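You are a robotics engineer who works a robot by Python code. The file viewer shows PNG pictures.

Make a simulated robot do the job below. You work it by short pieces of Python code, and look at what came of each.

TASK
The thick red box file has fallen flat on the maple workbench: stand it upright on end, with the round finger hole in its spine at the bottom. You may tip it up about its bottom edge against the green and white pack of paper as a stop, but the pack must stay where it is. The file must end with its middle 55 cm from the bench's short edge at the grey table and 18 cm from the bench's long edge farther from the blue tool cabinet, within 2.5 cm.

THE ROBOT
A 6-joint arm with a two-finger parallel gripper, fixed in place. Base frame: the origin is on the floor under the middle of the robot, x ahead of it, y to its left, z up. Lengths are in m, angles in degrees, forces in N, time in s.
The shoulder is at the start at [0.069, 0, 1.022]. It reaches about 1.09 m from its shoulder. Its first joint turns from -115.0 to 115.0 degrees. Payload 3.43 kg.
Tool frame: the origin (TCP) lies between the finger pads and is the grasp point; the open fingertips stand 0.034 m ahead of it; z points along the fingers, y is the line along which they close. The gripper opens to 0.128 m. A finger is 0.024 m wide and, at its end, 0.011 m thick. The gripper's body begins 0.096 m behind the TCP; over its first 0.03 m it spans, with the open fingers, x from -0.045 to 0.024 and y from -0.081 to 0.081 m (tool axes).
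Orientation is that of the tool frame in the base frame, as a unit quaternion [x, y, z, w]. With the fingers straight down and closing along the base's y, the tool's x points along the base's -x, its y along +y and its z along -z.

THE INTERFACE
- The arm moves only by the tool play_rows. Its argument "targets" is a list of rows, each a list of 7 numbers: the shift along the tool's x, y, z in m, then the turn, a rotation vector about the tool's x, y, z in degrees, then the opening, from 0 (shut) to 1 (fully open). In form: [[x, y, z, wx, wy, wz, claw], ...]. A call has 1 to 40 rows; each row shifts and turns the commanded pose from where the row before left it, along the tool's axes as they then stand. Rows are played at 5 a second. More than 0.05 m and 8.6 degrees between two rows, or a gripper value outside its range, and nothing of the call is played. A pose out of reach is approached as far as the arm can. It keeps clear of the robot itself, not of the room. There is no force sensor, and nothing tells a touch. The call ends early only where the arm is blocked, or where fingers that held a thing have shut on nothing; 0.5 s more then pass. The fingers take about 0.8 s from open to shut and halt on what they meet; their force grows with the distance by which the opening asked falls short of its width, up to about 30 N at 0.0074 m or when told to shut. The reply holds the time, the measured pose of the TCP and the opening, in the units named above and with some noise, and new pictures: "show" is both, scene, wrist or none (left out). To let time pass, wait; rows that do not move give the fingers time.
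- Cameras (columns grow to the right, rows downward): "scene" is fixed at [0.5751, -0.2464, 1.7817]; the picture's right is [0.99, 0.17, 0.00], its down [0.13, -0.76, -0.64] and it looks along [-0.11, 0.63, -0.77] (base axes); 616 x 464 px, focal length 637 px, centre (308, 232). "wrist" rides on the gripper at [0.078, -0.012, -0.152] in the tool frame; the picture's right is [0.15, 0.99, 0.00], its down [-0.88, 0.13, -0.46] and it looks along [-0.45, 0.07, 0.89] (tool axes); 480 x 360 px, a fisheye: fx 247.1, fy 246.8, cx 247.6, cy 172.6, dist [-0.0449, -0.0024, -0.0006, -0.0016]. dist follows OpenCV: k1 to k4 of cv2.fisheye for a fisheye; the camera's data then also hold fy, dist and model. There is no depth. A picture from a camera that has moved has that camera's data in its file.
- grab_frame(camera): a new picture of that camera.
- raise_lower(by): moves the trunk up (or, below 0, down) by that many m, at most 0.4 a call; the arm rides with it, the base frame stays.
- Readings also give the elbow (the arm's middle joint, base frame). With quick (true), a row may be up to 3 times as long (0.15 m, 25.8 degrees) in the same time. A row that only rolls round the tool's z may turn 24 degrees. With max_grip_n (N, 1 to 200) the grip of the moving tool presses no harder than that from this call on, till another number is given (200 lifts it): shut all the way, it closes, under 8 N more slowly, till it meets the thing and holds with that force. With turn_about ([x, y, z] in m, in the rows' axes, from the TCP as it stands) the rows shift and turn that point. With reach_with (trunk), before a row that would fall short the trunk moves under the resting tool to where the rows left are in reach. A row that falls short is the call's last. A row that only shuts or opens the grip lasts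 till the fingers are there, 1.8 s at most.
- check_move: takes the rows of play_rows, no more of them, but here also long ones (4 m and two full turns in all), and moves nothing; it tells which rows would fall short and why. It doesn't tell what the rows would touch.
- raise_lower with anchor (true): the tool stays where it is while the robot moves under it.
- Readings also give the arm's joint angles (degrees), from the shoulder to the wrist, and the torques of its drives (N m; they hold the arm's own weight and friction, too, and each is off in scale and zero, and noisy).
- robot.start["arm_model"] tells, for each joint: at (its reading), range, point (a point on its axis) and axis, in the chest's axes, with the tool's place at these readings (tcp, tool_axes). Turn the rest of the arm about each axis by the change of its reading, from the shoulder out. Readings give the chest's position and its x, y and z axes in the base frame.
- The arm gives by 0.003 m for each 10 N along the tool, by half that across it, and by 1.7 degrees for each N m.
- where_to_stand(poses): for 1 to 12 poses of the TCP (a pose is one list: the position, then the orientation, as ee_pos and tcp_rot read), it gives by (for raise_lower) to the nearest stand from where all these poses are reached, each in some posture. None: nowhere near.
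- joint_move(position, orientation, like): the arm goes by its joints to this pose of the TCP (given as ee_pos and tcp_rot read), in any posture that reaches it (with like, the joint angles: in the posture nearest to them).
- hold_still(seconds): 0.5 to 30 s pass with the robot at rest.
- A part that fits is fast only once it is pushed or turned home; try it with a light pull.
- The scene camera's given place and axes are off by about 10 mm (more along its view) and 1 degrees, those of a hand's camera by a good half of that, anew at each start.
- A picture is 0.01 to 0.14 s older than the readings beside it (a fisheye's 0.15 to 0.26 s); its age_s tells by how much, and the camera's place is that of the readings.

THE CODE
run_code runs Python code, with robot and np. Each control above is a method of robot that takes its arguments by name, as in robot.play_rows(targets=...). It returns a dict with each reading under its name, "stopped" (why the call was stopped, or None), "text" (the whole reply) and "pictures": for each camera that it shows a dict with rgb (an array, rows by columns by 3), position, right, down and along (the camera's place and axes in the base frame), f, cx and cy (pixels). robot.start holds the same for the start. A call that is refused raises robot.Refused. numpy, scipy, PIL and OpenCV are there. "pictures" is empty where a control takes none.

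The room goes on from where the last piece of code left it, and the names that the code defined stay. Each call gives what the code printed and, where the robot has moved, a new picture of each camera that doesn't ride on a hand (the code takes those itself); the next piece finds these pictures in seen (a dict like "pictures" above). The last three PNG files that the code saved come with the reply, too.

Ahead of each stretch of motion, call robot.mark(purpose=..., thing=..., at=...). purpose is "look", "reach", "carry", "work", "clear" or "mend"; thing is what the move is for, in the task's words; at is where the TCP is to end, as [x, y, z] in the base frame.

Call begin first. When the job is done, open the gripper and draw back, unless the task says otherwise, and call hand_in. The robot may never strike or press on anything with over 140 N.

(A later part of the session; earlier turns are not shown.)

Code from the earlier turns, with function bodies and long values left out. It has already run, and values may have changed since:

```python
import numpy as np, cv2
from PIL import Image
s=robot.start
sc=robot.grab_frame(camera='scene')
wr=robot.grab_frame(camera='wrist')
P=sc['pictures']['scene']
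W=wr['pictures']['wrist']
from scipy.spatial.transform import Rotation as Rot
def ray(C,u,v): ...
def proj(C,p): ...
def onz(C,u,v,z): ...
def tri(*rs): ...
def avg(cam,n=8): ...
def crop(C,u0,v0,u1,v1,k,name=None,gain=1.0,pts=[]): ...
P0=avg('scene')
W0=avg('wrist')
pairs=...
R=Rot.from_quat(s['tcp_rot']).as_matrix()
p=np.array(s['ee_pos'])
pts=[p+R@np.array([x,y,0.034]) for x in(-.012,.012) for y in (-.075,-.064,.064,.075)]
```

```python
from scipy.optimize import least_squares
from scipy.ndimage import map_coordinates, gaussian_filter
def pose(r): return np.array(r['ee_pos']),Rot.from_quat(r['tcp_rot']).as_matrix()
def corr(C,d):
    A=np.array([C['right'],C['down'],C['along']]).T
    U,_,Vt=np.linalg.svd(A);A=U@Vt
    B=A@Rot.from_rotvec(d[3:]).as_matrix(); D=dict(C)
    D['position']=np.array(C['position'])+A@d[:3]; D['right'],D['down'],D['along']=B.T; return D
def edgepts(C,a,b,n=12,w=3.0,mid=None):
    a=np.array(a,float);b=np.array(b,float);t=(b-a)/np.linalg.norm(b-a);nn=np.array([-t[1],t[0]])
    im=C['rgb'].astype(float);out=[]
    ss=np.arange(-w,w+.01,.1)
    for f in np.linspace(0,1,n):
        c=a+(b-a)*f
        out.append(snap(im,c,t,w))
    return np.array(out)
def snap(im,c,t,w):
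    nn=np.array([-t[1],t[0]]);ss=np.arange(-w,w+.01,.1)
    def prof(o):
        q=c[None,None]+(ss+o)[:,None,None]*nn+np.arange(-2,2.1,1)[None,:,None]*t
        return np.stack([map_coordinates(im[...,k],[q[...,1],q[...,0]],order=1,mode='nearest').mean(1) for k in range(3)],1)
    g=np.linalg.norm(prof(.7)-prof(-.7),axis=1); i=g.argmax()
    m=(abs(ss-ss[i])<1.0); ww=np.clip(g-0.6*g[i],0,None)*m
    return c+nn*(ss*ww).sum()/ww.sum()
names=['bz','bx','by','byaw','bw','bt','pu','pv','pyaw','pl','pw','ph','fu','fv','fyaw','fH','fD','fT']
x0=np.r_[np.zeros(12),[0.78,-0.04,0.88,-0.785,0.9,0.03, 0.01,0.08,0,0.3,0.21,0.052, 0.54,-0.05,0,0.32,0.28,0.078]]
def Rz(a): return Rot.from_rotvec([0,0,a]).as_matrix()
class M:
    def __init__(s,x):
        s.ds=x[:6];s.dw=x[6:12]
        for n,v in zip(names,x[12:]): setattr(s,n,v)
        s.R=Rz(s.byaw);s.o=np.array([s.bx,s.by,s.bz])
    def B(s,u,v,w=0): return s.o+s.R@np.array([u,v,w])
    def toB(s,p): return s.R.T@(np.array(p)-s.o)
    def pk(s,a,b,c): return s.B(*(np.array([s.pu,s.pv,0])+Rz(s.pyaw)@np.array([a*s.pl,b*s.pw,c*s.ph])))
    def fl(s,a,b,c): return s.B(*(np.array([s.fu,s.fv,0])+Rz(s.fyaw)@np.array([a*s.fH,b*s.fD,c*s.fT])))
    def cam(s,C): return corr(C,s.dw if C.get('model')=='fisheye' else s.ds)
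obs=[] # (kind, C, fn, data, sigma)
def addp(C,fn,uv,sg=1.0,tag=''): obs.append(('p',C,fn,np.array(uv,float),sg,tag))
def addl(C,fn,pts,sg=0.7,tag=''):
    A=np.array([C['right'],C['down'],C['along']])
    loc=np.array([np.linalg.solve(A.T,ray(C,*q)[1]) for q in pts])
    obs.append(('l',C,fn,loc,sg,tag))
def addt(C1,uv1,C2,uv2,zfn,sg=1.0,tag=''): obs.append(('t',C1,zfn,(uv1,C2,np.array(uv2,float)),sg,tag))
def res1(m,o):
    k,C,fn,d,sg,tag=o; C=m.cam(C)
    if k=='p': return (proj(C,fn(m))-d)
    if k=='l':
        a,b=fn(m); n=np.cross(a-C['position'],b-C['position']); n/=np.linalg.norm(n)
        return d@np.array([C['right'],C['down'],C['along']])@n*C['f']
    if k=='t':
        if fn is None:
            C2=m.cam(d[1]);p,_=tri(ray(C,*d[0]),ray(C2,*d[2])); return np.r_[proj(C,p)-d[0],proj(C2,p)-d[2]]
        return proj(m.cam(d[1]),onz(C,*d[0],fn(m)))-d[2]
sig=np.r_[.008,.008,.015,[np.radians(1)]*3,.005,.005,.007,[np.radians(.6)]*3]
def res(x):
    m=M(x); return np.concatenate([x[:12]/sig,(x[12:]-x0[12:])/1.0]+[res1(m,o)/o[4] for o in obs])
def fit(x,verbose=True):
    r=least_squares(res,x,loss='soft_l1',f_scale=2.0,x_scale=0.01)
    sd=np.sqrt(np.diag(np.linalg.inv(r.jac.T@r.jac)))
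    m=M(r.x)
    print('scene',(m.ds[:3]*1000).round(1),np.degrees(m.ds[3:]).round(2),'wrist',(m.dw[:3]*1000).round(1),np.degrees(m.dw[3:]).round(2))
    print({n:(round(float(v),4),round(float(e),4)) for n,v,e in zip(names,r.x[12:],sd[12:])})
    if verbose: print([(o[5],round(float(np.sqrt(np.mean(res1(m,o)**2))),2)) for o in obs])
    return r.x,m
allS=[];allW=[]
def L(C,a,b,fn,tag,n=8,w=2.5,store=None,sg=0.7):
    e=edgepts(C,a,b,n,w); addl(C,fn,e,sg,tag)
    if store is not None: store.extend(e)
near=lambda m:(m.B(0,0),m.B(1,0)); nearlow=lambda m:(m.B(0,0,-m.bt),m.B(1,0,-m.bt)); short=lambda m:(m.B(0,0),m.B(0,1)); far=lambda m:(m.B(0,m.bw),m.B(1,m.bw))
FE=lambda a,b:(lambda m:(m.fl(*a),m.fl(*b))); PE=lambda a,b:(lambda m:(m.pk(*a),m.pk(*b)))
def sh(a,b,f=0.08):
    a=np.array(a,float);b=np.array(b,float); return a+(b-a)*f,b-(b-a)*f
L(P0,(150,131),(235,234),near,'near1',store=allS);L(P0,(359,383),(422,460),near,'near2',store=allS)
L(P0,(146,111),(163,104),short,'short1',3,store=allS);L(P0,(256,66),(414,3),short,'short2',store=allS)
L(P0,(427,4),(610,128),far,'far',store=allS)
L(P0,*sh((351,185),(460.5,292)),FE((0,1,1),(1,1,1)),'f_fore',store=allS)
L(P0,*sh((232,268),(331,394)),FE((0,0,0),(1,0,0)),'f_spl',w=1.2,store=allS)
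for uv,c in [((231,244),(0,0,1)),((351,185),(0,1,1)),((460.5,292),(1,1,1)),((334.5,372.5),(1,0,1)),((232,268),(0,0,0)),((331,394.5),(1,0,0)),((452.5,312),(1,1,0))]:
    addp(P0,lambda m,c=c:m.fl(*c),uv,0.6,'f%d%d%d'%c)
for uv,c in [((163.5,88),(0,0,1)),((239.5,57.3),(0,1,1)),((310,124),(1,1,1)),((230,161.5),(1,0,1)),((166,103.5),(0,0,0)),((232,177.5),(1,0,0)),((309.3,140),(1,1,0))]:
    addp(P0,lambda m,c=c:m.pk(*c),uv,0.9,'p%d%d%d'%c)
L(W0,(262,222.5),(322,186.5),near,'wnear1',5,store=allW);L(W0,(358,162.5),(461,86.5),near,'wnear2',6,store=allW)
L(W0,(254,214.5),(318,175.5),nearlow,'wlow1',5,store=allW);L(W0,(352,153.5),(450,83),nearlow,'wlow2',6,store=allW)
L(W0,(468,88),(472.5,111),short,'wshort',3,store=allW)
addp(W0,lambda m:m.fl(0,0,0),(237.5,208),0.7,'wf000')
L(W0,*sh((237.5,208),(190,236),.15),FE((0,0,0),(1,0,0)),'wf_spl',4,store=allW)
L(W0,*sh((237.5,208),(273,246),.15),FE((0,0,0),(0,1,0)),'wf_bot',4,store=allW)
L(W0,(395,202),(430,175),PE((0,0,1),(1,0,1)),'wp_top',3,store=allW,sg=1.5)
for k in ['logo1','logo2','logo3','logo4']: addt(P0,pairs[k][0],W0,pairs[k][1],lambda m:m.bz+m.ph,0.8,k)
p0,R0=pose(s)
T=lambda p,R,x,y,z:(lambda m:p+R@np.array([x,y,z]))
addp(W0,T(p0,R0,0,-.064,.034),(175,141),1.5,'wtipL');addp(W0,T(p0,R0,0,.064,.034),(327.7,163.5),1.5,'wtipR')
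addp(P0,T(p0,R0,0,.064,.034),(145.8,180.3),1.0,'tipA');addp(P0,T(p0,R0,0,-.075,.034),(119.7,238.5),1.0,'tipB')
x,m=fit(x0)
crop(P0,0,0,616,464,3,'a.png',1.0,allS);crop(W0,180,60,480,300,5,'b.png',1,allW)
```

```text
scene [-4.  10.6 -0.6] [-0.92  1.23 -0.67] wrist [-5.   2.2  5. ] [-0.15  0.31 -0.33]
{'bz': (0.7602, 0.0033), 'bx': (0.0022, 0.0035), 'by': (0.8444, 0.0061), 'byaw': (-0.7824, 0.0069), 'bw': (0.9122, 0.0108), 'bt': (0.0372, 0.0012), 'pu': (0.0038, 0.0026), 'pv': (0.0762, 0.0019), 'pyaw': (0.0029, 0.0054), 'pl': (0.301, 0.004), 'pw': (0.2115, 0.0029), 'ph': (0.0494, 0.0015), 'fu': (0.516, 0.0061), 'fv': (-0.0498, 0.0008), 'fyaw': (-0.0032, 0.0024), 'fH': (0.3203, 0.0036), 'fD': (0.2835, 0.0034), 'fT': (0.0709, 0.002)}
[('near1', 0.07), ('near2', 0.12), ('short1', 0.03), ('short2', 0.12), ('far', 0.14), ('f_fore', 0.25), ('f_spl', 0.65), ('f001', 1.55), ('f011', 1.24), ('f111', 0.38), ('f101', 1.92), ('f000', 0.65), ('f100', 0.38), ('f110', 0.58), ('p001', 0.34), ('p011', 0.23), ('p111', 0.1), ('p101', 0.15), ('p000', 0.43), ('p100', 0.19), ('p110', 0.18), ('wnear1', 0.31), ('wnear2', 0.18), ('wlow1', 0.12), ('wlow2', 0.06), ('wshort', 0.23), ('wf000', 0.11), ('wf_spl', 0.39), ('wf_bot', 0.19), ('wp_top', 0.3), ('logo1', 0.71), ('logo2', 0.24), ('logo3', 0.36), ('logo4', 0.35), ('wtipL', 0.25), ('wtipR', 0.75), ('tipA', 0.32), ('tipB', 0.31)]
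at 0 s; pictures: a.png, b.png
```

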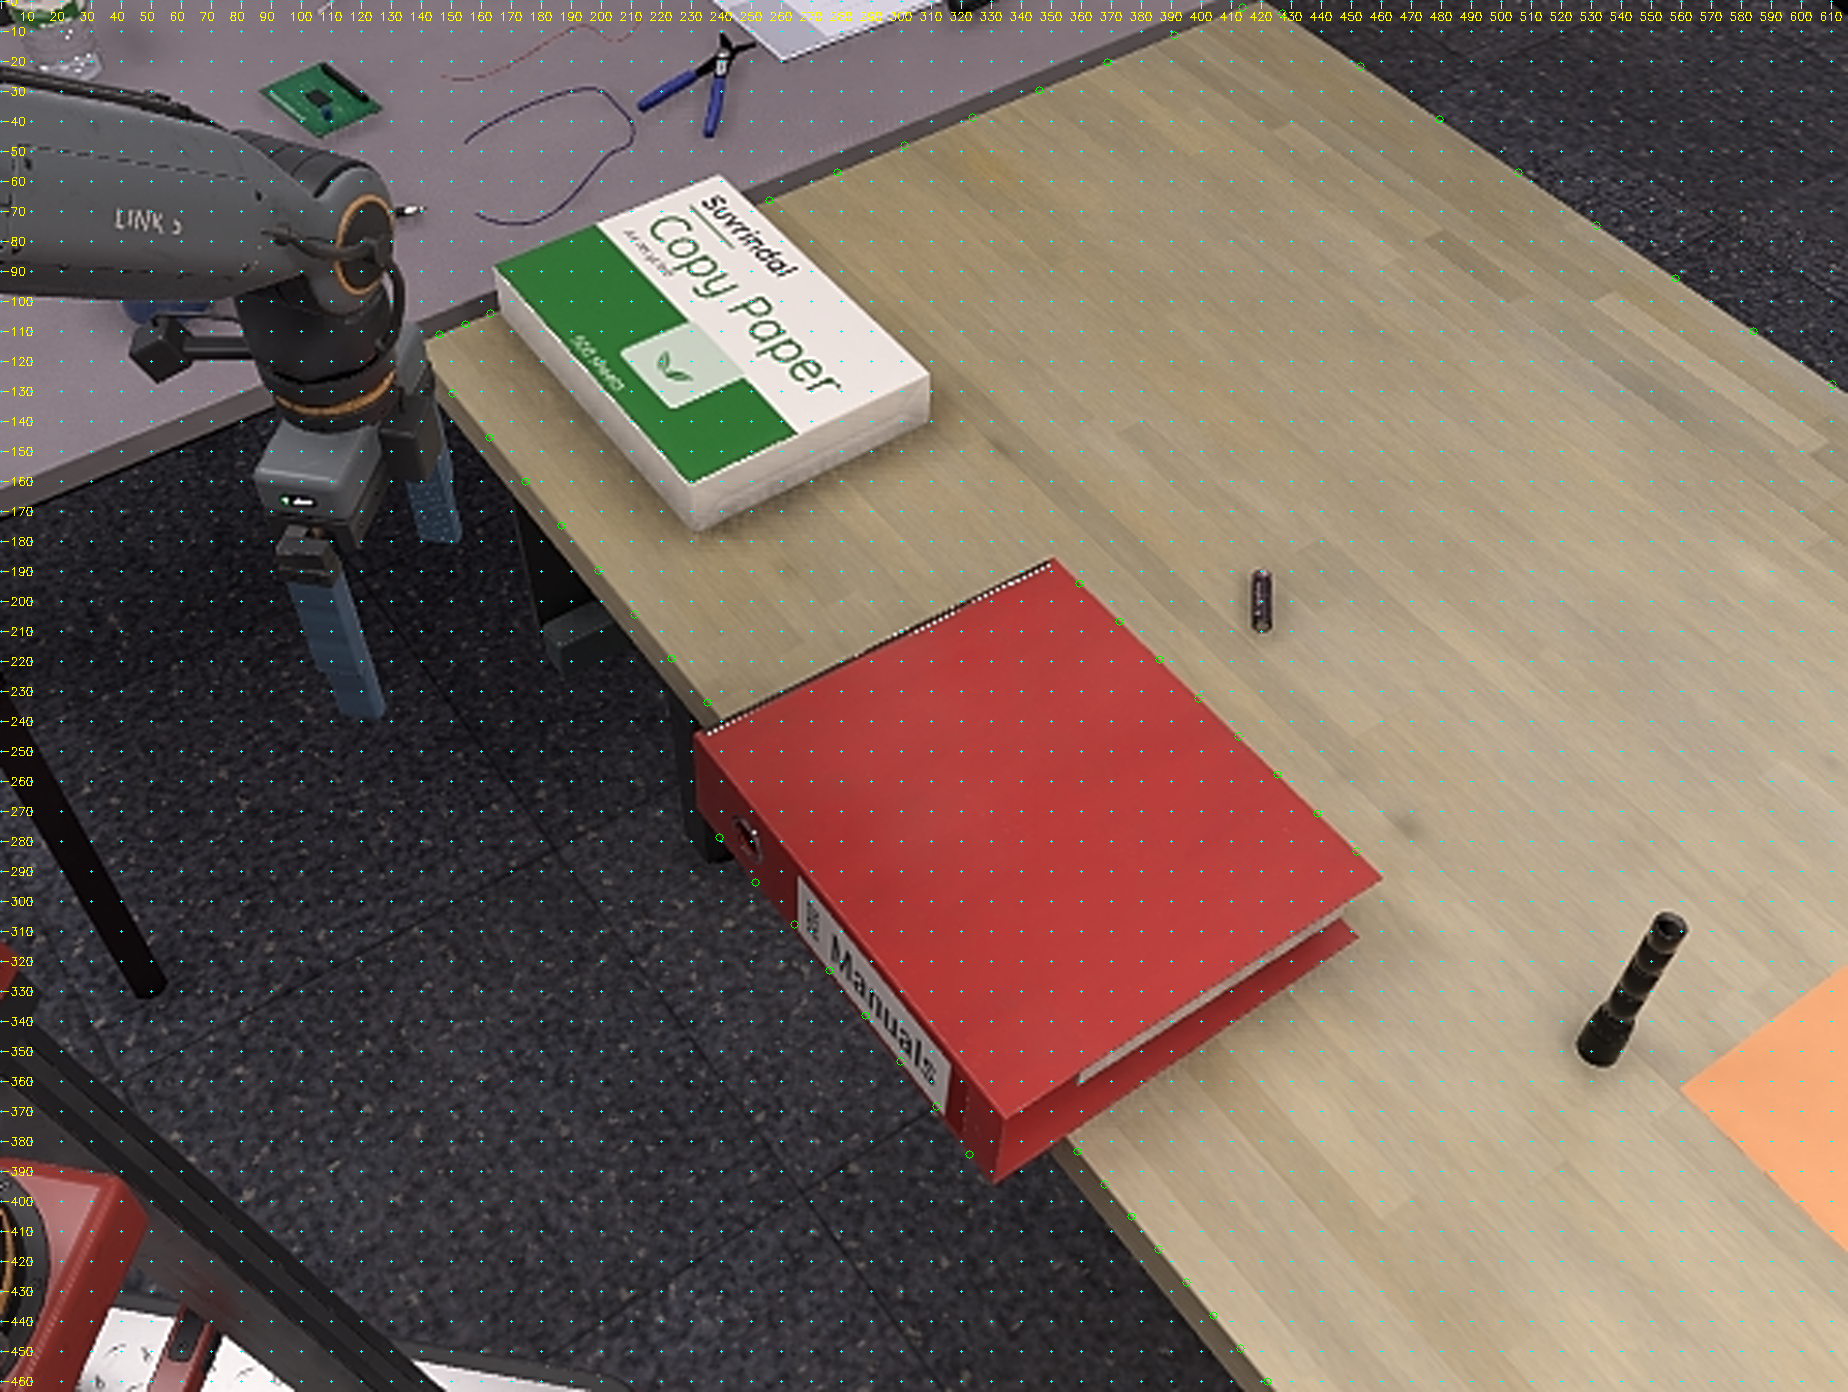

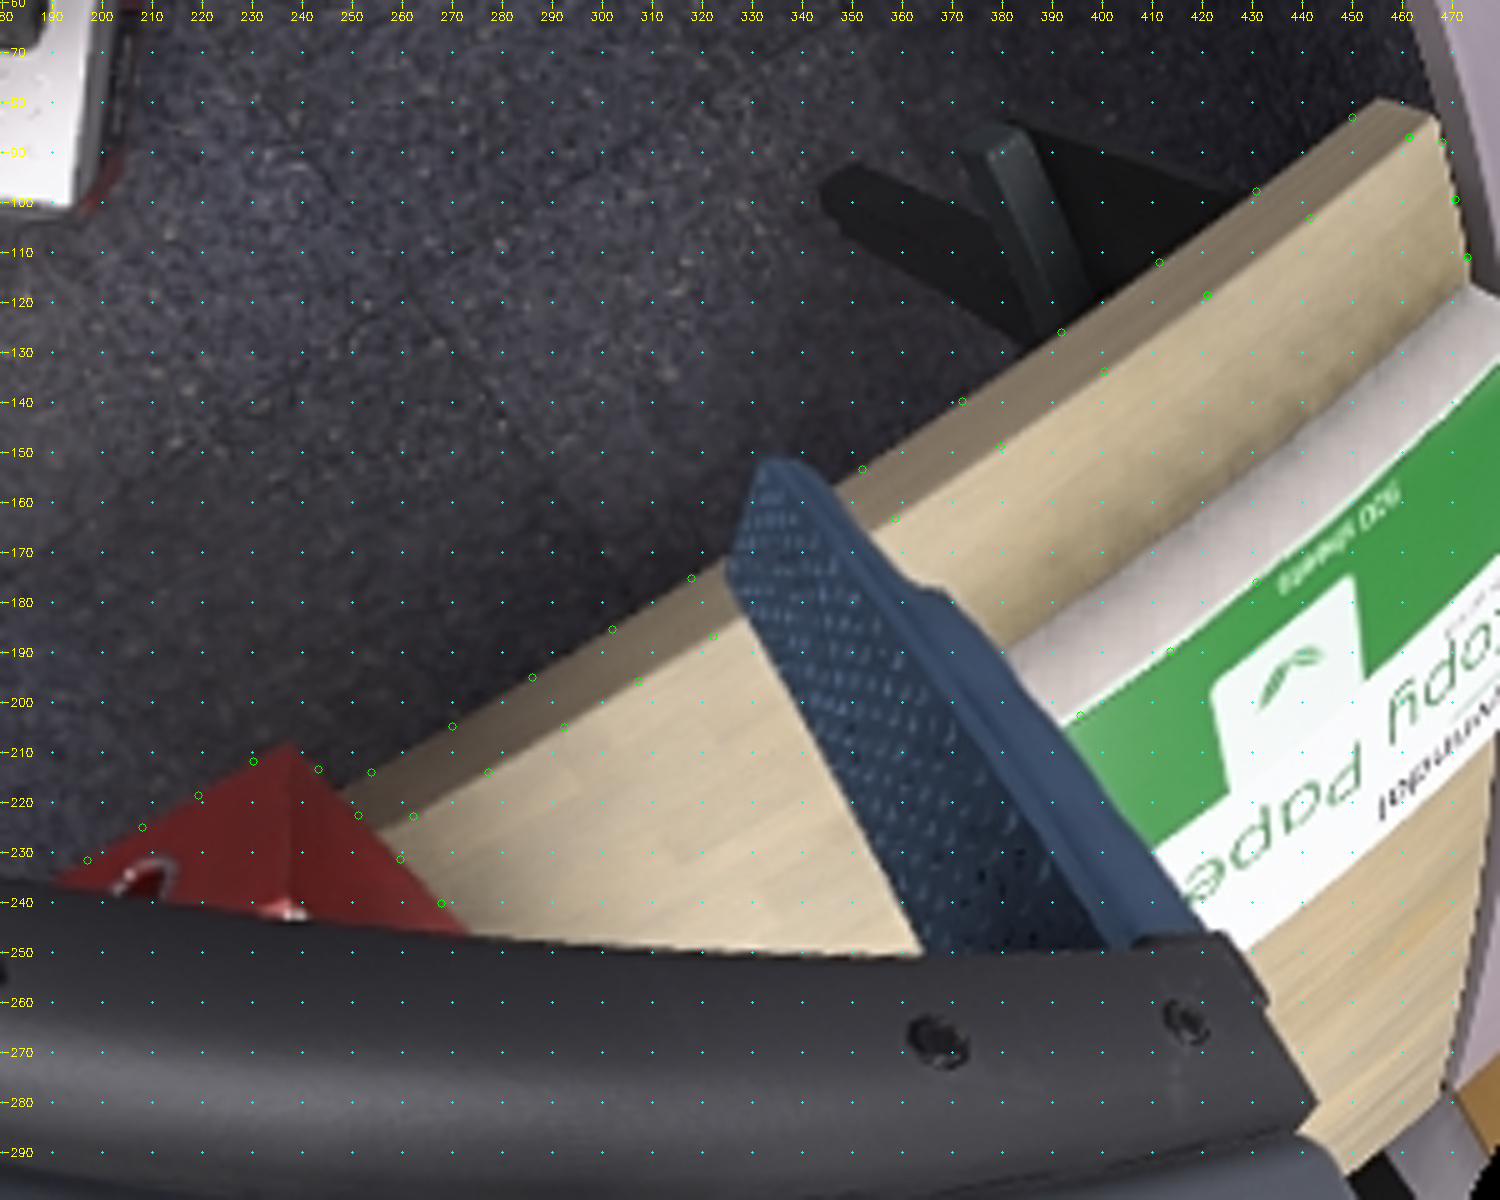

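```python
names+=['fT2','flean']
x0=np.r_[x0,0.07,0.0]; x=np.r_[x,0.07,0.0]
def fl(s,a,b,c): return s.B(*(np.array([s.fu,s.fv,0])+Rz(s.fyaw)@np.array([a*s.fH,b*s.fD+c*s.flean,c*(s.fT*(1-b)+s.fT2*b)])))
M.fl=fl
x,m=fit(x)
am=s['arm_model']
def fk(q,chest=None,axes=None,allp=False):
    chest=np.array(s['chest position'] if chest is None else chest); A=np.array(s['chest axes'] if axes is None else axes).T
    R=np.eye(3);t=np.zeros(3);ps=[]
    for i in range(7):
        ax=np.array(am['axis'][i]);pt=np.array(am['point'][i]); ps.append(chest+A@(R@pt+t))
        if np.linalg.norm(ax)<.5: continue
        Ri=Rot.from_rotvec(ax/np.linalg.norm(ax)*np.radians(q[i]-am['at'][i])).as_matrix()
        t=t+R@(pt-Ri@pt);R=R@Ri
    p=chest+A@(R@np.array(am['tcp'])+t); Rt=A@R@np.array(am['tool_axes']).T
    return (p,Rt,ps) if allp else (p,Rt)
def ik(p,R,q0,chest=None):
    def f(q):
        pp,RR=fk(q,chest); return np.r_[(pp-p)*5,Rot.from_matrix(RR@R.T).as_rotvec(),q[2]*.01]
    r=least_squares(f,np.array(q0,float)); return r.x,r.cost
U=m.R[:,0];V=m.R[:,1];Z=np.array([0,0,1.])
Rg=np.array([-U,Z,V]).T; print(np.linalg.det(Rg))
def tip_pose(th,Lg,vg=-0.041,du=0,dv=0):
    Rr=Rot.from_rotvec(-V*np.radians(th)).as_matrix()
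    piv=m.B(m.fu+du,vg+dv,0)
    return piv+Rr@(U*Lg+Z*m.fT/2),Rr@Rg
for dz in (0,0.1,0.2):
    ch=np.array(s['chest position'])+[0,0,dz]
    q=[-30,45,0,130,0,-80,90]
    print('dz',dz)
    for th,vg,du in [(0,-.14,0),(0,-.11,0),(0,-.041,0),(15,-.041,0),(30,-.041,0),(45,-.041,0),(60,-.041,0),(75,-.041,0),(90,-.041,0),(90,.048,.074)]:
        p,R=tip_pose(th,0.27,vg,du); q,c=ik(p,R,q,ch); print(th,vg,p.round(3),q.round(1),round(c,6))
```

```text
scene [-1.3 10.3  1.2] [-0.97  1.09 -0.53] wrist [-4.7  2.2  4.9] [-0.12  0.19 -0.24]
{'bz': (0.7613, 0.0033), 'bx': (0.0035, 0.0034), 'by': (0.8424, 0.006), 'byaw': (-0.7836, 0.0068), 'bw': (0.9062, 0.0108), 'bt': (0.0374, 0.0012), 'pu': (0.0028, 0.0026), 'pv': (0.0761, 0.0019), 'pyaw': (0.0022, 0.0054), 'pl': (0.3009, 0.004), 'pw': (0.2107, 0.0029), 'ph': (0.049, 0.0015), 'fu': (0.5137, 0.0059), 'fv': (-0.0504, 0.0008), 'fyaw': (-0.0011, 0.0022), 'fH': (0.3198, 0.0035), 'fD': (0.2844, 0.0034), 'fT': (0.0751, 0.0025), 'fT2': (0.063, 0.0022), 'flean': (0.0031, 0.0011)}
[('near1', 0.05), ('near2', 0.05), ('short1', 0.25), ('short2', 0.07), ('far', 0.1), ('f_fore', 0.08), ('f_spl', 0.64), ('f001', 0.12), ('f011', 0.28), ('f111', 0.2), ('f101', 0.24), ('f000', 0.31), ('f100', 0.42), ('f110', 0.14), ('p001', 0.3), ('p011', 0.25), ('p111', 0.08), ('p101', 0.07), ('p000', 0.46), ('p100', 0.17), ('p110', 0.18), ('wnear1', 0.21), ('wnear2', 0.2), ('wlow1', 0.11), ('wlow2', 0.04), ('wshort', 0.18), ('wf000', 0.15), ('wf_spl', 0.22), ('wf_bot', 0.22), ('wp_top', 0.32), ('logo1', 0.65), ('logo2', 0.2), ('logo3', 0.31), ('logo4', 0.37), ('wtipL', 0.09), ('wtipR', 0.66), ('tipA', 0.23), ('tipB', 0.17)]
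0.9999999999999998
dz 0
0 -0.14 [0.46  0.19  0.799] [  -3.6   62.     0.   148.3  -45.7 -112.2   68.8] 0.0
0 -0.11 [0.481 0.211 0.799] [  -8.4   60.3   -0.   145.9  -39.7 -110.7   73.7] 0.0
0 -0.041 [0.53  0.26  0.799] [ -16.4   57.4    0.   139.2  -29.7 -104.5   81.9] 0.0
15 -0.041 [0.516 0.274 0.867] [ -19.7   45.3    0.   145.8  -25.8 -100.1   70.2] 0.0
30 -0.041 [0.491 0.299 0.929] [-26.6  33.1  -0.  151.2 -18.6 -94.1  58.6] 0.0
45 -0.041 [0.455 0.335 0.979] [-37.2  22.   -0.  154.6  -7.9 -86.6  45.5] 0.0
60 -0.041 [0.411 0.378 1.014] [-50.8  14.    0.  155.2   5.8 -79.3  28.9] 0.0
75 -0.041 [0.362 0.427 1.032] [-65.2  11.3  -0.  153.   20.8 -75.3   9.5] 0.0
90 -0.041 [0.312 0.477 1.031] [-77.7  13.9   0.  148.4  33.9 -75.2  -9.7] 0.0
90 0.048 [0.427 0.488 1.031] [-59.9  18.1  -0.  140.7  15.8 -69.5  -5.7] 0.0
dz 0.1
0 -0.14 [0.46  0.19  0.799] [  -3.6   78.2   -0.   136.6  -47.1 -115.3   65.3] 0.0
0 -0.11 [0.481 0.211 0.799] [  -8.4   76.4    0.   134.6  -41.  -114.4   70.3] 0.0
0 -0.041 [0.53  0.26  0.799] [ -16.4   73.1   -0.   128.8  -30.5 -109.1   79.1] 0.0
15 -0.041 [0.516 0.274 0.867] [ -19.7   62.9    0.   137.2  -26.8 -108.1   66.1] 0.0
30 -0.041 [0.491 0.299 0.929] [ -26.6   52.9   -0.   144.5  -19.3 -106.5   54.3] 0.0
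45 -0.041 [0.455 0.335 0.979] [ -37.2   43.7   -0.   149.8   -8.1 -103.4   43.1] 0.0
60 -0.041 [0.411 0.378 1.014] [-50.8  36.3   0.  152.2   5.8 -98.5  30.9] 0.0
75 -0.041 [0.362 0.427 1.032] [-65.2  32.5  -0.  151.   20.1 -93.3  16.2] 0.0
90 -0.041 [0.312 0.477 1.031] [-77.7  33.1  -0.  146.5  32.6 -89.7  -0.2] 0.0
90 0.048 [0.427 0.488 1.031] [-59.9  34.5   0.  139.   14.9 -83.8  -1.6] 0.0
dz 0.2
0 -0.14 [0.46  0.19  0.799] [  -3.6   91.7    0.   122.9  -47.1 -115.2   65.4] 0.0
0 -0.11 [0.481 0.211 0.799] [  -8.4   90.2   -0.   121.1  -41.1 -114.6   70.1] 0.0
0 -0.041 [0.53  0.26  0.799] [ -16.4   87.1    0.   115.9  -30.7 -110.    78.5] 0.0
15 -0.041 [0.516 0.274 0.867] [ -19.7   78.1    0.   125.9  -27.4 -111.5   64.2] 0.0
30 -0.041 [0.491 0.299 0.929] [ -26.6   69.7   -0.   134.6  -20.2 -112.9   51.9] 0.0
45 -0.041 [0.455 0.335 0.979] [ -37.2   62.3   -0.   141.2   -8.6 -113.2   41.6] 0.0
60 -0.041 [0.411 0.378 1.014] [ -50.8   56.2    0.   144.7    6.1 -110.8   32.2] 0.0
75 -0.041 [0.362 0.427 1.032] [ -65.2   52.3   -0.   144.5   20.9 -105.7   20.9] 0.0
90 -0.041 [0.312 0.477 1.031] [ -77.7   51.5    0.   140.4   33.2 -100.     6.5] 0.0
90 0.048 [0.427 0.488 1.031] [-59.9  51.1  -0.  133.5  14.8 -94.4   1.2] 0.0
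at 0 s; pictures: none, as the robot has not moved
```

```python
rng=np.array(am['range']);idx=[0,1,3,4,5,6]
def margin(q): 
    mm=np.minimum(q-rng[:,0],rng[:,1]-q)[idx]; return mm.min(),idx[mm.argmin()]
def tip_pose(th,Lg,vg=-0.041,du=0,phi=0,back=0):
    Rr=Rot.from_rotvec(-V*np.radians(th)).as_matrix()
    piv=m.B(m.fu+du,vg,0); R=Rr@Rz(np.radians(phi))@Rg
    return piv+Rr@(U*Lg+Z*m.fT/2)-back*R[:,2],R
for phi in (-10,0,10,20,30,45,60):
    out=[]
    for dz in (-.4,-.3,-.25,-.2,-.15,-.1,-.05,0,0.1,0.2,.25):
        ch=np.array(s['chest position'])+[0,0,dz]
        q=[-16,45,0,130,-30,-80,80];ms=[]
        for th,vg,du,bk in [(0,-.041,0,.055),(0,-.041,0,0),(15,-.041,0,0),(30,-.041,0,0),(45,-.041,0,0),(60,-.041,0,0),(75,-.041,0,0),(90,-.041,0,0),(90,.048,.074,0),(90,.048,.074,.09)]:
            p,R=tip_pose(th,0.275,vg,du,phi,bk); q,c=ik(p,R,q,ch); ms.append(margin(q) if c<1e-6 else (-99,-1))
        k=int(np.argmin([a[0] for a in ms])); out.append('%.2f:%.0f(j%d,k%d)'%(dz,ms[k][0],ms[k][1],k))
    print(phi,' '.join(out))
for phi in (0,20,30,45):
    ps=[]
    for th,vg,du,bk in [(0,-.041,0,.055),(0,-.041,0,0),(15,-.041,0,0),(30,-.041,0,0),(45,-.041,0,0),(60,-.041,0,0),(75,-.041,0,0),(90,-.041,0,0),(90,.048,.074,0),(90,.048,.074,.09)]:
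        p,R=tip_pose(th,0.275,vg,du,phi,bk); ps.append(list(map(float,np.r_[p,Rot.from_matrix(R).as_quat()])))
    print(phi,robot.where_to_stand(poses=ps)['text'])
```

```text
-10 -0.40:-9(j1,k4) -0.30:-11(j3,k0) -0.25:-12(j3,k0) -0.20:-13(j3,k0) -0.15:-11(j3,k0) -0.10:-8(j3,k0) -0.05:-8(j3,k4) 0.00:-7(j3,k5) 0.10:-6(j5,k0) 0.20:-7(j5,k4) 0.25:-9(j5,k4)
0 -0.40:-10(j1,k5) -0.30:-8(j1,k5) -0.25:-9(j3,k0) -0.20:-9(j3,k0) -0.15:-8(j3,k0) -0.10:-7(j3,k4) -0.05:-8(j3,k4) 0.00:-8(j3,k5) 0.10:-5(j3,k5) 0.20:2(j5,k0) 0.25:-1(j5,k4)
10 -0.40:-86(j4,k7) -0.30:-9(j1,k5) -0.25:-8(j1,k5) -0.20:-5(j1,k5) -0.15:-3(j3,k0) -0.10:-4(j3,k4) -0.05:-6(j3,k4) 0.00:-8(j3,k5) 0.10:-7(j3,k5) 0.20:-2(j3,k9) 0.25:2(j3,k9)
20 -0.40:-64(j4,k7) -0.30:-79(j4,k7) -0.25:-7(j1,k5) -0.20:-5(j1,k5) -0.15:-3(j1,k9) -0.10:-0(j3,k4) -0.05:-2(j3,k5) 0.00:-5(j3,k5) 0.10:-6(j3,k5) 0.20:-2(j3,k6) 0.25:-0(j3,k9)
30 -0.40:-50(j4,k7) -0.30:-59(j6,k7) -0.25:-66(j6,k7) -0.20:-77(j6,k7) -0.15:-2(j1,k6) -0.10:1(j1,k9) -0.05:2(j3,k5) 0.00:-1(j3,k5) 0.10:-3(j3,k5) 0.20:-2(j3,k6) 0.25:0(j3,k6)
45 -0.40:-36(j4,k7) -0.30:-41(j6,k7) -0.25:-45(j6,k7) -0.20:-49(j6,k7) -0.15:-54(j6,k7) -0.10:-62(j6,k7) -0.05:-73(j6,k7) 0.00:-89(j6,k7) 0.10:4(j3,k5) 0.20:3(j3,k6) 0.25:4(j3,k6)
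60 -0.40:-29(j6,k7) -0.30:-32(j6,k7) -0.25:-34(j6,k7) -0.20:-36(j6,k7) -0.15:-38(j6,k7) -0.10:-40(j6,k7) -0.05:-43(j6,k7) 0.00:-47(j6,k7) 0.10:-64(j6,k7) 0.20:10(j3,k6) 0.25:10(j3,k6)
0 by: 0.2
20 by: 0.2
30 by: 0.2
45 by: 0.0
at 0 s; pictures: scene
```

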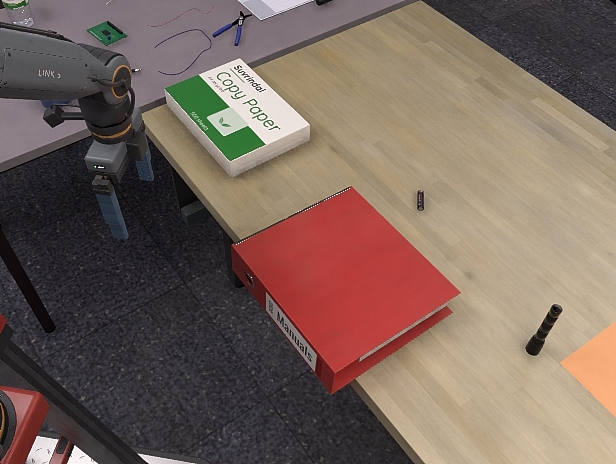

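```python
np.set_printoptions(suppress=True,linewidth=200)
for phi,dz in [(60,0),(60,.1),(60,.2),(50,.2),(70,.2),(70,0)]:
    ch=np.array(s['chest position'])+[0,0,dz]
    q=[-16,45,0,130,-30,-80,80]; print('phi',phi,'dz',dz)
    for th,vg,du,bk in [(0,-.033,0,.12),(0,-.033,0,0),(15,-.033,0,0),(30,-.033,0,0),(45,-.033,0,0),(60,-.033,0,0),(70,-.033,0,0),(80,-.033,0,0),(90,-.033,0,0),(90,.055,.074,0),(90,.055,.074,.13)]:
        p,R=tip_pose(th,0.275,vg,du,phi,bk); q,c=ik(p,R,q,ch); print('  ',th,p.round(3),q.round(1),round(c,6),fk(q,ch,allp=True)[2][5].round(3))
```

```text
phi 60 dz 0
   0 [0.57  0.147 0.799] [   9.5   62.4   -0.    97.5 -113.3  -98.2  108.4] 0.0 [ 0.636 -0.096  0.799]
   0 [0.539 0.262 0.799] [  -2.2   60.4    0.   104.4 -102.4  -93.3  104.9] 0.0 [0.604 0.02  0.799]
   15 [0.525 0.276 0.869] [  -4.4   43.6   -0.   114.  -104.   -81.7  104.7] 0.0 [0.586 0.039 0.925]
   30 [0.5   0.302 0.931] [  -9.7   27.    -0.   121.5 -105.5  -69.2  107.8] 0.0 [0.544 0.08  1.04 ]
   45 [0.463 0.338 0.982] [ -18.9   12.1    0.   126.4 -109.5  -54.8  115.7] 0.0 [0.483 0.141 1.136]
   60 [0.418 0.382 1.018] [ -32.8    1.3    0.   128.  -121.9  -38.6  132.7] 0.0 [0.407 0.217 1.206]
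   70 [0.386 0.415 1.033] [ -44.4   -2.3   -0.   127.1 -141.9  -29.3  155.3] 0.0 [0.35  0.274 1.237]
   80 [0.352 0.449 1.039] [ -56.6   -2.4    0.   124.7 -173.9  -26.4  189.4] 0.0 [0.29  0.333 1.253]
   90 [0.317 0.483 1.036] [ -68.     0.9    0.   121.  -201.6  -31.9  218.7] 0.0 [0.229 0.394 1.254]
   90 [0.432 0.493 1.036] [ -55.9    8.9   -0.   111.4 -190.6  -30.6  198.6] 0.0 [0.343 0.404 1.254]
   90 [0.386 0.447 1.149] [ -57.6   -4.1   -0.   110.2 -188.8  -44.8  197.1] 0.0 [0.298 0.358 1.366]
phi 60 dz 0.1
   0 [0.57  0.147 0.799] [   9.5   75.     0.    88.6 -113.7  -96.7  105. ] 0.0 [ 0.636 -0.096  0.799]
   0 [0.539 0.262 0.799] [  -2.2   73.3    0.    95.6 -102.6  -92.5  100.9] 0.0 [0.604 0.02  0.799]
   15 [0.525 0.276 0.869] [  -4.4   56.2    0.   109.2 -102.8  -79.9   97. ] 0.0 [0.586 0.039 0.925]
   30 [0.5   0.302 0.931] [  -9.7   39.4   -0.   120.4 -101.   -66.6   96. ] 0.0 [0.544 0.08  1.04 ]
   45 [0.463 0.338 0.982] [-18.9  23.7  -0.  128.7 -99.3 -51.3  98.7] 0.0 [0.483 0.141 1.136]
   60 [0.418 0.382 1.018] [ -32.8   11.6   -0.   132.9 -102.   -32.8  108.3] 0.0 [0.407 0.217 1.206]
   70 [0.386 0.415 1.033] [ -44.4    7.     0.   133.2 -114.8  -19.4  125.8] 0.0 [0.35  0.274 1.237]
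   80 [0.352 0.449 1.039] [ -56.6    6.2    0.   131.3 -166.2  -11.5  181.4] 0.0 [0.29  0.333 1.253]
   90 [0.317 0.483 1.036] [ -68.     9.1    0.   127.4 -216.5  -19.1  235.1] 0.0 [0.229 0.394 1.254]
   90 [0.432 0.493 1.036] [ -55.9   16.2    0.   117.4 -198.   -17.7  206.6] 0.0 [0.343 0.404 1.254]
   90 [0.386 0.447 1.149] [ -57.6    0.1    0.   120.  -192.1  -31.1  201.2] 0.0 [0.298 0.358 1.366]
phi 60 dz 0.2
   0 [0.57  0.147 0.799] [   9.5   88.4   -0.    75.9 -113.8  -96.5  104.3] 0.0 [ 0.636 -0.096  0.799]
   0 [0.539 0.262 0.799] [  -2.2   86.6   -0.    83.4 -102.7  -92.2   99.8] 0.0 [0.604 0.02  0.799]
   15 [0.525 0.276 0.869] [  -4.4   69.2   -0.   101.2 -101.8  -78.9   92. ] 0.0 [0.586 0.039 0.925]
   30 [0.5   0.302 0.931] [ -9.7  52.6  -0.  116.  -97.1 -65.2  86.4] 0.0 [0.544 0.08  1.04 ]
   45 [0.463 0.338 0.982] [-18.9  37.3  -0.  127.4 -89.2 -50.4  82.9] 0.0 [0.483 0.141 1.136]
   60 [0.418 0.382 1.018] [-32.8  25.    0.  134.3 -78.7 -32.7  80.8] 0.0 [0.407 0.217 1.206]
   70 [0.386 0.415 1.033] [-44.4  19.9  -0.  135.7 -69.1 -18.9  77.7] 0.0 [0.35  0.274 1.237]
   80 [0.352 0.449 1.039] [-56.6  18.4  -0.  134.3 -34.1  -4.9  49. ] 0.0 [0.29  0.333 1.253]
   90 [0.317 0.483 1.036] [-68.   20.5  -0.  130.3 -84.1  11.3 104.1] 0.0 [0.229 0.394 1.254]
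   90 [0.432 0.493 1.036] [-55.9  26.1   0.  120.1 -52.5   6.8  61.7] 0.0 [0.343 0.404 1.254]
   90 [0.386 0.447 1.149] [-57.6   7.8   0.  126.8 -21.5  17.1  31.5] 0.0 [0.298 0.358 1.366]
phi 50 dz 0.2
   0 [0.55  0.143 0.799] [  11.9   85.9    0.    87.2 -106.9  -92.    96.7] 0.0 [ 0.572 -0.107  0.799]
   0 [0.539 0.262 0.799] [ -1.5  85.3  -0.   90.7 -93.5 -90.2  94. ] 0.0 [0.561 0.012 0.799]
   15 [0.525 0.276 0.869] [ -3.8  68.8  -0.  107.5 -91.1 -78.6  84. ] 0.0 [0.543 0.03  0.918]
   30 [0.5   0.302 0.931] [ -9.3  52.9   0.  121.7 -84.  -66.8  75.4] 0.0 [0.504 0.07  1.027]
   45 [0.463 0.338 0.982] [-18.9  38.1  -0.  132.9 -72.1 -54.   67.5] 0.0 [0.445 0.128 1.118]
   60 [0.418 0.382 1.018] [-33.6  25.8   0.  139.8 -53.6 -38.7  57.4] 0.0 [0.373 0.2   1.185]
   70 [0.386 0.415 1.033] [-45.7  20.7  -0.  141.2 -33.2 -27.8  43.7] 0.0 [0.318 0.254 1.213]
   80 [0.352 0.449 1.039] [-58.4  19.1  -0.  139.7   3.1 -19.8  13.7] 0.0 [0.261 0.311 1.228]
   90 [0.317 0.483 1.036] [-70.   21.1  -0.  135.6  49.3 -20.9 -27.7] 0.0 [0.204 0.369 1.229]
   90 [0.432 0.493 1.036] [-56.8  26.1   0.  126.1  33.2 -13.7 -23.5] 0.0 [0.318 0.379 1.229]
   90 [0.373 0.434 1.136] [-59.4   5.8  -0.  136.5  81.5  -9.2 -70.4] 0.0 [0.259 0.32  1.328]
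phi 70 dz 0.2
   0 [0.59  0.154 0.799] [   6.6   92.4   -0.    62.9 -119.3 -102.7  111.4] 0.0 [ 0.696 -0.074  0.799]
   0 [0.539 0.262 0.799] [  -3.6   88.6   -0.    75.3 -110.7  -95.8  105.1] 0.0 [0.645 0.035 0.799]
   15 [0.525 0.276 0.869] [  -5.7   70.3    0.    94.4 -111.7  -81.2   99.4] 0.0 [0.626 0.054 0.93 ]
   30 [0.5   0.302 0.931] [ -10.7   53.4    0.   109.7 -109.5  -66.6   97. ] 0.0 [0.584 0.097 1.049]
   45 [0.463 0.338 0.982] [ -19.6   38.    -0.   121.1 -106.1  -51.    98.4] 0.0 [0.521 0.159 1.149]
   60 [0.418 0.382 1.018] [ -32.7   25.9   -0.   127.9 -105.7  -33.5  106.3] 0.0 [0.441 0.238 1.222]
   70 [0.386 0.415 1.033] [ -43.6   21.     0.   129.4 -114.   -21.2  121.2] 0.0 [0.382 0.297 1.254]
   80 [0.352 0.449 1.039] [ -55.1   19.5    0.   128.1 -151.7  -12.3  165.2] 0.0 [0.32  0.359 1.271]
   90 [0.317 0.483 1.036] [ -66.1   21.6    0.   124.2 -205.   -16.9  223.9] 0.0 [0.257 0.422 1.272]
   90 [0.432 0.493 1.036] [ -55.1   27.9   -0.   113.3 -190.3  -19.4  199.2] 0.0 [0.371 0.432 1.272]
   90 [0.401 0.462 1.158] [ -56.    12.3   -0.   116.1 -187.   -32.1  196.2] 0.0 [0.34  0.401 1.394]
phi 70 dz 0
   0 [0.59  0.154 0.799] [   6.6   66.3    0.    86.3 -118.7 -104.   113.8] 0.0 [ 0.696 -0.074  0.799]
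   0 [0.539 0.262 0.799] [  -3.6   62.6    0.    96.9 -110.3  -97.4  109.1] 0.0 [0.645 0.035 0.799]
   15 [0.525 0.276 0.869] [  -5.7   45.9    0.   106.8 -113.   -85.8  110.6] 0.0 [0.626 0.054 0.93 ]
   30 [0.5   0.302 0.931] [ -10.7   29.8   -0.   114.4 -115.8  -73.9  115.5] 0.0 [0.584 0.097 1.049]
   45 [0.463 0.338 0.982] [ -19.6   15.4    0.   119.2 -121.4  -61.1  125.4] 0.0 [0.521 0.159 1.149]
   60 [0.418 0.382 1.018] [ -32.7    5.1    0.   120.9 -134.4  -48.1  143.5] 0.0 [0.441 0.238 1.222]
   70 [0.386 0.415 1.033] [ -43.6    1.7   -0.   120.  -150.2  -41.6  162.5] 0.0 [0.382 0.297 1.254]
   80 [0.352 0.449 1.039] [ -55.1    1.5    0.   117.7 -170.9  -39.6  185.9] 0.0 [0.32  0.359 1.271]
   90 [0.317 0.483 1.036] [ -66.1    4.6   -0.   114.  -190.3  -43.1  207.4] 0.0 [0.257 0.422 1.272]
   90 [0.432 0.493 1.036] [ -55.1   12.9    0.   103.5 -184.9  -44.   193. ] 0.0 [0.371 0.432 1.272]
   90 [0.401 0.462 1.158] [ -56.     3.2   -0.    98.3 -184.3  -58.8  192.6] 0.0 [0.34  0.401 1.394]
at 0 s; pictures: none, as the robot has not moved
```

```python
Wc=m.cam(W0)
for uv in [(2,240),(20,262),(40,285)]: print('other table',onz(Wc,*uv,0.76).round(3))
PHI=65
def tool_pts(gap=0.128):
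    pts=[]
    for z in np.arange(-.096,.035,.013):
        for xx in(-.012,.012):
            for yy in (-gap/2-.018,-gap/2,gap/2,gap/2+.018): pts.append((xx,yy,z))
    for z in (-.096,-.126,-.16):
        for xx in (-.05,0,.03):
            for yy in (-.085,-.04,0,.04,.085): pts.append((xx,yy,z))
    for z in (-.18,-.22,-.26,-.3):
        for a in np.arange(0,6.28,.785): pts.append((.055*np.cos(a),.055*np.sin(a),z))
    pts+= [(.1,-.012,-.14),(.1,-.012,-.18)]
    return np.array(pts)
def boxd(q,lo,hi): return np.linalg.norm(np.maximum(np.maximum(np.array(lo)-q,q-np.array(hi)),0),axis=1).min()
def clear(p,R):
    q=(p+tool_pts()@R.T-m.o)@m.R
    return round(boxd(q,[0,0,-.1],[2,.9,0]),3),round(boxd(q,[m.fu,m.fv,0],[m.fu+m.fH,m.fv+m.fD,m.fT]),3)
def rows_from(pc,Rc,poses,claws):
    rows=[]
    for (p,R),c in zip(poses,claws):
        rows.append([float(a) for a in np.r_[Rc.T@(p-pc),np.degrees(Rot.from_matrix(Rc.T@R).as_rotvec()),c]]);pc,Rc=p,R
    return rows
ppre,Rpre=tip_pose(0,0.285,-0.108,0,PHI)
qs=np.array(s['joint angles'])
qe,c=ik(ppre,Rpre,[0,60,0,100,70,95,-70]);print(qe.round(1),c)
N=20
tt=np.linspace(0,1,N+1)[1:]
def ease(t,a=0.25):
    t=np.asarray(t,float);vm=1/(1-a)
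    return np.where(t<a,vm*t*t/(2*a),np.where(t>1-a,1-vm*(1-t)**2/(2*a),vm*(t-a/2)))
path=[];q=qs.copy()
for e in ease(tt):
    p,R=fk(qs+(qe-qs)*e); p=p+(1-e)*(p0-fk(qs)[0])
    p=p-V*0.035*np.sin(np.pi*e)
    path.append((p,R)); q,c=ik(p,R,q)
    print(m.toB(p).round(3),clear(p,R),q.round(0))
rows=rows_from(p0,R0,path,[1]*N)
print(np.linalg.norm(np.array(rows)[:,:3],axis=1).max(),np.linalg.norm(np.array(rows)[:,3:6],axis=1).max())
print(robot.check_move(targets=rows)['text'])
later=[tip_pose(0,.26,-.031,0,PHI)]+[tip_pose(t,.26,-.031,0,PHI) for t in range(6,91,6)]+[tip_pose(90,.26,.057,.073,PHI),tip_pose(90,.26,.057,.073,PHI,.14)]
print(robot.check_move(targets=rows_from(p0,R0,path+later,[1]*40))['text'])
```

```text
other table [ 0.713 -0.474  0.76 ]
other table [ 0.801 -0.39   0.76 ]
other table [ 0.914 -0.321  0.76 ]
[  3.7  59.3  -0.  108.5  66.7  94.9 -78.8] 6.877791891986993e-17
[ 0.402 -0.171  0.186] (np.float64(0.184), np.float64(0.18)) [-77.   8.   0. 121.   0.  52.  77.]
[ 0.41  -0.171  0.18 ] (np.float64(0.179), np.float64(0.172)) [-76.   9.  -0. 121.   2.  52.  74.]
[ 0.424 -0.172  0.17 ] (np.float64(0.171), np.float64(0.158)) [-73.  10.  -0. 121.   4.  54.  69.]
[ 0.442 -0.175  0.157] (np.float64(0.164), np.float64(0.144)) [-70.  12.   0. 121.   7.  55.  61.]
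[ 0.464 -0.179  0.141] (np.float64(0.161), np.float64(0.132)) [-65.  15.  -0. 121.  11.  58.  52.]
[ 0.486 -0.183  0.126] (np.float64(0.161), np.float64(0.119)) [-59.  17.  -0. 122.  16.  60.  41.]
[ 0.507 -0.186  0.113] (np.float64(0.163), np.float64(0.099)) [-54.  20.   0. 122.  21.  63.  30.]
[ 0.527 -0.187  0.102] (np.float64(0.164), np.float64(0.081)) [-48.  24.  -0. 122.  25.  65.  19.]
[ 0.546 -0.186  0.092] (np.float64(0.157), np.float64(0.071)) [-42.  27.   0. 121.  29.  68.   8.]
[ 0.566 -0.181  0.084] (np.float64(0.15), np.float64(0.059)) [-36.  31.  -0. 121.  33.  71.  -3.]
[ 0.587 -0.173  0.077] (np.float64(0.14), np.float64(0.049)) [-31.  34.   0. 120.  38.  74. -13.]
[ 0.61  -0.164  0.071] (np.float64(0.129), np.float64(0.041)) [-25.  38.   0. 118.  42.  77. -24.]
[ 0.637 -0.152  0.066] (np.float64(0.118), np.float64(0.034)) [-19.  42.  -0. 117.  46.  80. -34.]
[ 0.666 -0.139  0.06 ] (np.float64(0.109), np.float64(0.029)) [-14.  46.  -0. 115.  50.  84. -44.]
[ 0.7   -0.127  0.054] (np.float64(0.103), np.float64(0.028)) [ -9.  50.   0. 113.  55.  87. -54.]
[ 0.733 -0.118  0.049] (np.float64(0.099), np.float64(0.031)) [ -4.  53.  -0. 111.  59.  90. -63.]
[ 0.761 -0.112  0.044] (np.float64(0.099), np.float64(0.042)) [ -1.  56.   0. 110.  62.  92. -70.]
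[ 0.782 -0.109  0.041] (np.float64(0.09), np.float64(0.042)) [  2.  58.   0. 109.  65.  94. -75.]
[ 0.794 -0.108  0.038] (np.float64(0.085), np.float64(0.042)) [  3.  59.  -0. 109.  66.  95. -78.]
[ 0.799 -0.108  0.038] (np.float64(0.083), np.float64(0.042)) [  4.  59.  -0. 109.  67.  95. -79.]
0.03596206888045563 11.779595831531934
every row is in reach
every row is in reach
at 0 s; pictures: scene
```

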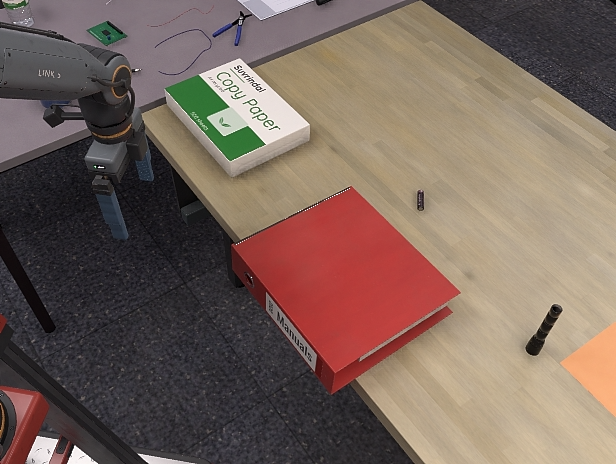

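```python
rv=Rot.from_matrix(R0.T@Rpre).as_rotvec();print(np.degrees(rv))
N=20;tt=np.linspace(0,1,N+1)[1:]
b0=m.toB(p0);b3=m.toB(ppre);b1=np.array([0.55,-0.13,0.18]);b2=np.array([0.76,-0.135,0.08])
path=[];q=qs.copy()
for e in ease(tt):
    b=(1-e)**3*b0+3*(1-e)**2*e*b1+3*(1-e)*e*e*b2+e**3*b3
    p=m.B(*b);R=R0@Rot.from_rotvec(rv*e**1.25).as_matrix()
    path.append((p,R)); q,c=ik(p,R,q)
    print(b.round(3),clear(p,R),q.round(0))
rows=rows_from(p0,R0,path,[1]*N)
print(np.linalg.norm(np.array(rows)[:,:3],axis=1).max(),np.linalg.norm(np.array(rows)[:,3:6],axis=1).max())
print(robot.check_move(targets=rows)['text'])
```

```text
[-89.00045281  15.95515697 -15.77715607]
[ 0.402 -0.17   0.188] (np.float64(0.186), np.float64(0.181)) [-77.   8.  -0. 121.  -0.  51.  77.]
[ 0.411 -0.167  0.188] (np.float64(0.185), np.float64(0.173)) [-76.   7.  -0. 122.   0.  50.  76.]
[ 0.427 -0.164  0.186] (np.float64(0.183), np.float64(0.16)) [-74.   6.  -0. 124.   1.  48.  72.]
[ 0.449 -0.159  0.183] (np.float64(0.181), np.float64(0.142)) [-70.   4.   0. 127.   4.  45.  66.]
[ 0.478 -0.154  0.177] (np.float64(0.179), np.float64(0.121)) [-64.   2.  -0. 130.   9.  40.  56.]
[ 0.511 -0.149  0.17 ] (np.float64(0.176), np.float64(0.1)) [-57.   1.  -0. 134.  17.  36.  41.]
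[ 0.545 -0.144  0.16 ] (np.float64(0.174), np.float64(0.085)) [-49.   1.  -0. 137.  30.  33.  22.]
[ 0.578 -0.14   0.15 ] (np.float64(0.169), np.float64(0.079)) [-41.   2.  -0. 139.  44.  34.   0.]
[ 0.61  -0.137  0.138] (np.float64(0.164), np.float64(0.074)) [-32.   5.   0. 140.  56.  37. -20.]
[ 0.641 -0.134  0.126] (np.float64(0.158), np.float64(0.069)) [-24.  10.   0. 140.  64.  42. -36.]
[ 0.671 -0.131  0.113] (np.float64(0.145), np.float64(0.065)) [-17.  16.  -0. 138.  68.  49. -49.]
[ 0.698 -0.129  0.1  ] (np.float64(0.134), np.float64(0.06)) [-10.  23.   0. 136.  69.  56. -58.]
[ 0.724 -0.126  0.087] (np.float64(0.123), np.float64(0.056)) [ -5.  29.  -0. 132.  69.  63. -65.]
[ 0.747 -0.123  0.075] (np.float64(0.114), np.float64(0.052)) [ -2.  36.   0. 127.  69.  70. -69.]
[ 0.766 -0.119  0.063] (np.float64(0.106), np.float64(0.049)) [  1.  43.  -0. 122.  68.  77. -73.]
[ 0.781 -0.116  0.053] (np.float64(0.098), np.float64(0.046)) [  3.  49.  -0. 117.  67.  83. -75.]
[ 0.79  -0.113  0.046] (np.float64(0.091), np.float64(0.044)) [  3.  54.   0. 113.  67.  88. -77.]
[ 0.795 -0.11   0.041] (np.float64(0.087), np.float64(0.043)) [  4.  57.  -0. 111.  67.  92. -78.]
[ 0.798 -0.109  0.038] (np.float64(0.084), np.float64(0.042)) [  4.  59.   0. 109.  67.  94. -79.]
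[ 0.799 -0.108  0.038] (np.float64(0.083), np.float64(0.042)) [  4.  59.  -0. 109.  67.  95. -79.]
0.03480694497971906 7.233382883554733
every row is in reach
at 0 s; pictures: scene
```

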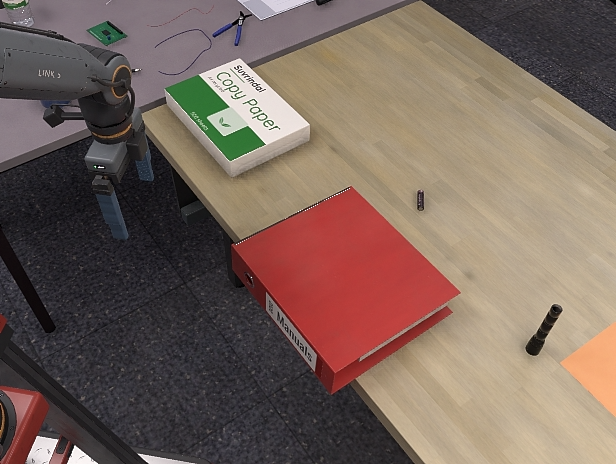

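```python
cmd=[p0.copy(),R0.copy()];log=[]
def play(poses,claws,**kw):
    if np.isscalar(claws): claws=[claws]*len(poses)
    r=robot.play_rows(targets=rows_from(cmd[0],cmd[1],poses,claws),**kw)
    cmd[0],cmd[1]=poses[-1]; log.append(r); print(r['text'],r['stopped'])
    p,R=pose(r); print('bench',m.toB(p).round(4),'err(bench) mm',(m.R.T@(p-cmd[0])*1000).round(1),'rot err tool',np.degrees(Rot.from_matrix(cmd[1].T@R).as_rotvec()).round(2))
    return r
pg,Rgr=tip_pose(0,.26,-.031,0,PHI)
robot.mark(purpose='reach',thing='red box file',at=[float(a) for a in pg])
r1=play(path,1)
P1=avg('scene');W1=avg('wrist')
p1,R1=pose(r1)
def modelpts(m): return [m.fl(a,b,c) for a in(0,1) for b in (0,1) for c in (0,1)]+[m.pk(a,b,c) for a in(0,1) for b in (0,1) for c in (0,1)]+[m.B(u,0) for u in np.arange(0,1,.1)]
def tips(p,R,g=.128): return [p+R@np.array([x,y,0.034]) for x in(-.012,.012) for y in (-g/2-.011,-g/2,g/2,g/2+.011)]
crop(P1,220,300,420,464,6,'a.png',1.5,[proj(m.cam(P1),q) for q in tips(p1,R1)+modelpts(m)])
crop(W1,0,0,480,360,3,'b.png',1.0,[proj(m.cam(W1),q) for q in tips(p1,R1)+modelpts(m)])
```

```text
t: 4.4
ee_pos: [0.4931, 0.2029, 0.7989]
tcp_rot: [-0.125, 0.696, 0.695, -0.126]
finger_gap: 0.1281
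joint angles: [3.7, 59.3, 0.0, 108.3, 66.4, 94.9, -78.6]
joint torques: [-0.02, -21.07, -0.1, -3.1, 0.44, 1.52, 0.02]
elbow: [0.4487, -0.0278, 1.1994]
joints allow a turn about the tool's z of: [250.0, -90.0]
trunk travel left (down, up): [-0.537, 0.253]
chest position: [0.0696, -0.001, 1.0212]
chest axes: [[1.0, 0.0, -0.0002], [0.0, 1.0, 0.0], [0.0002, 0.0, 1.0]] None
bench [ 0.7982 -0.1075  0.0376] err(bench) mm [-0.5  0.5  0.1] rot err tool [0.07 0.35 0.09]
at 4 s; pictures: scene, a.png, b.png
```

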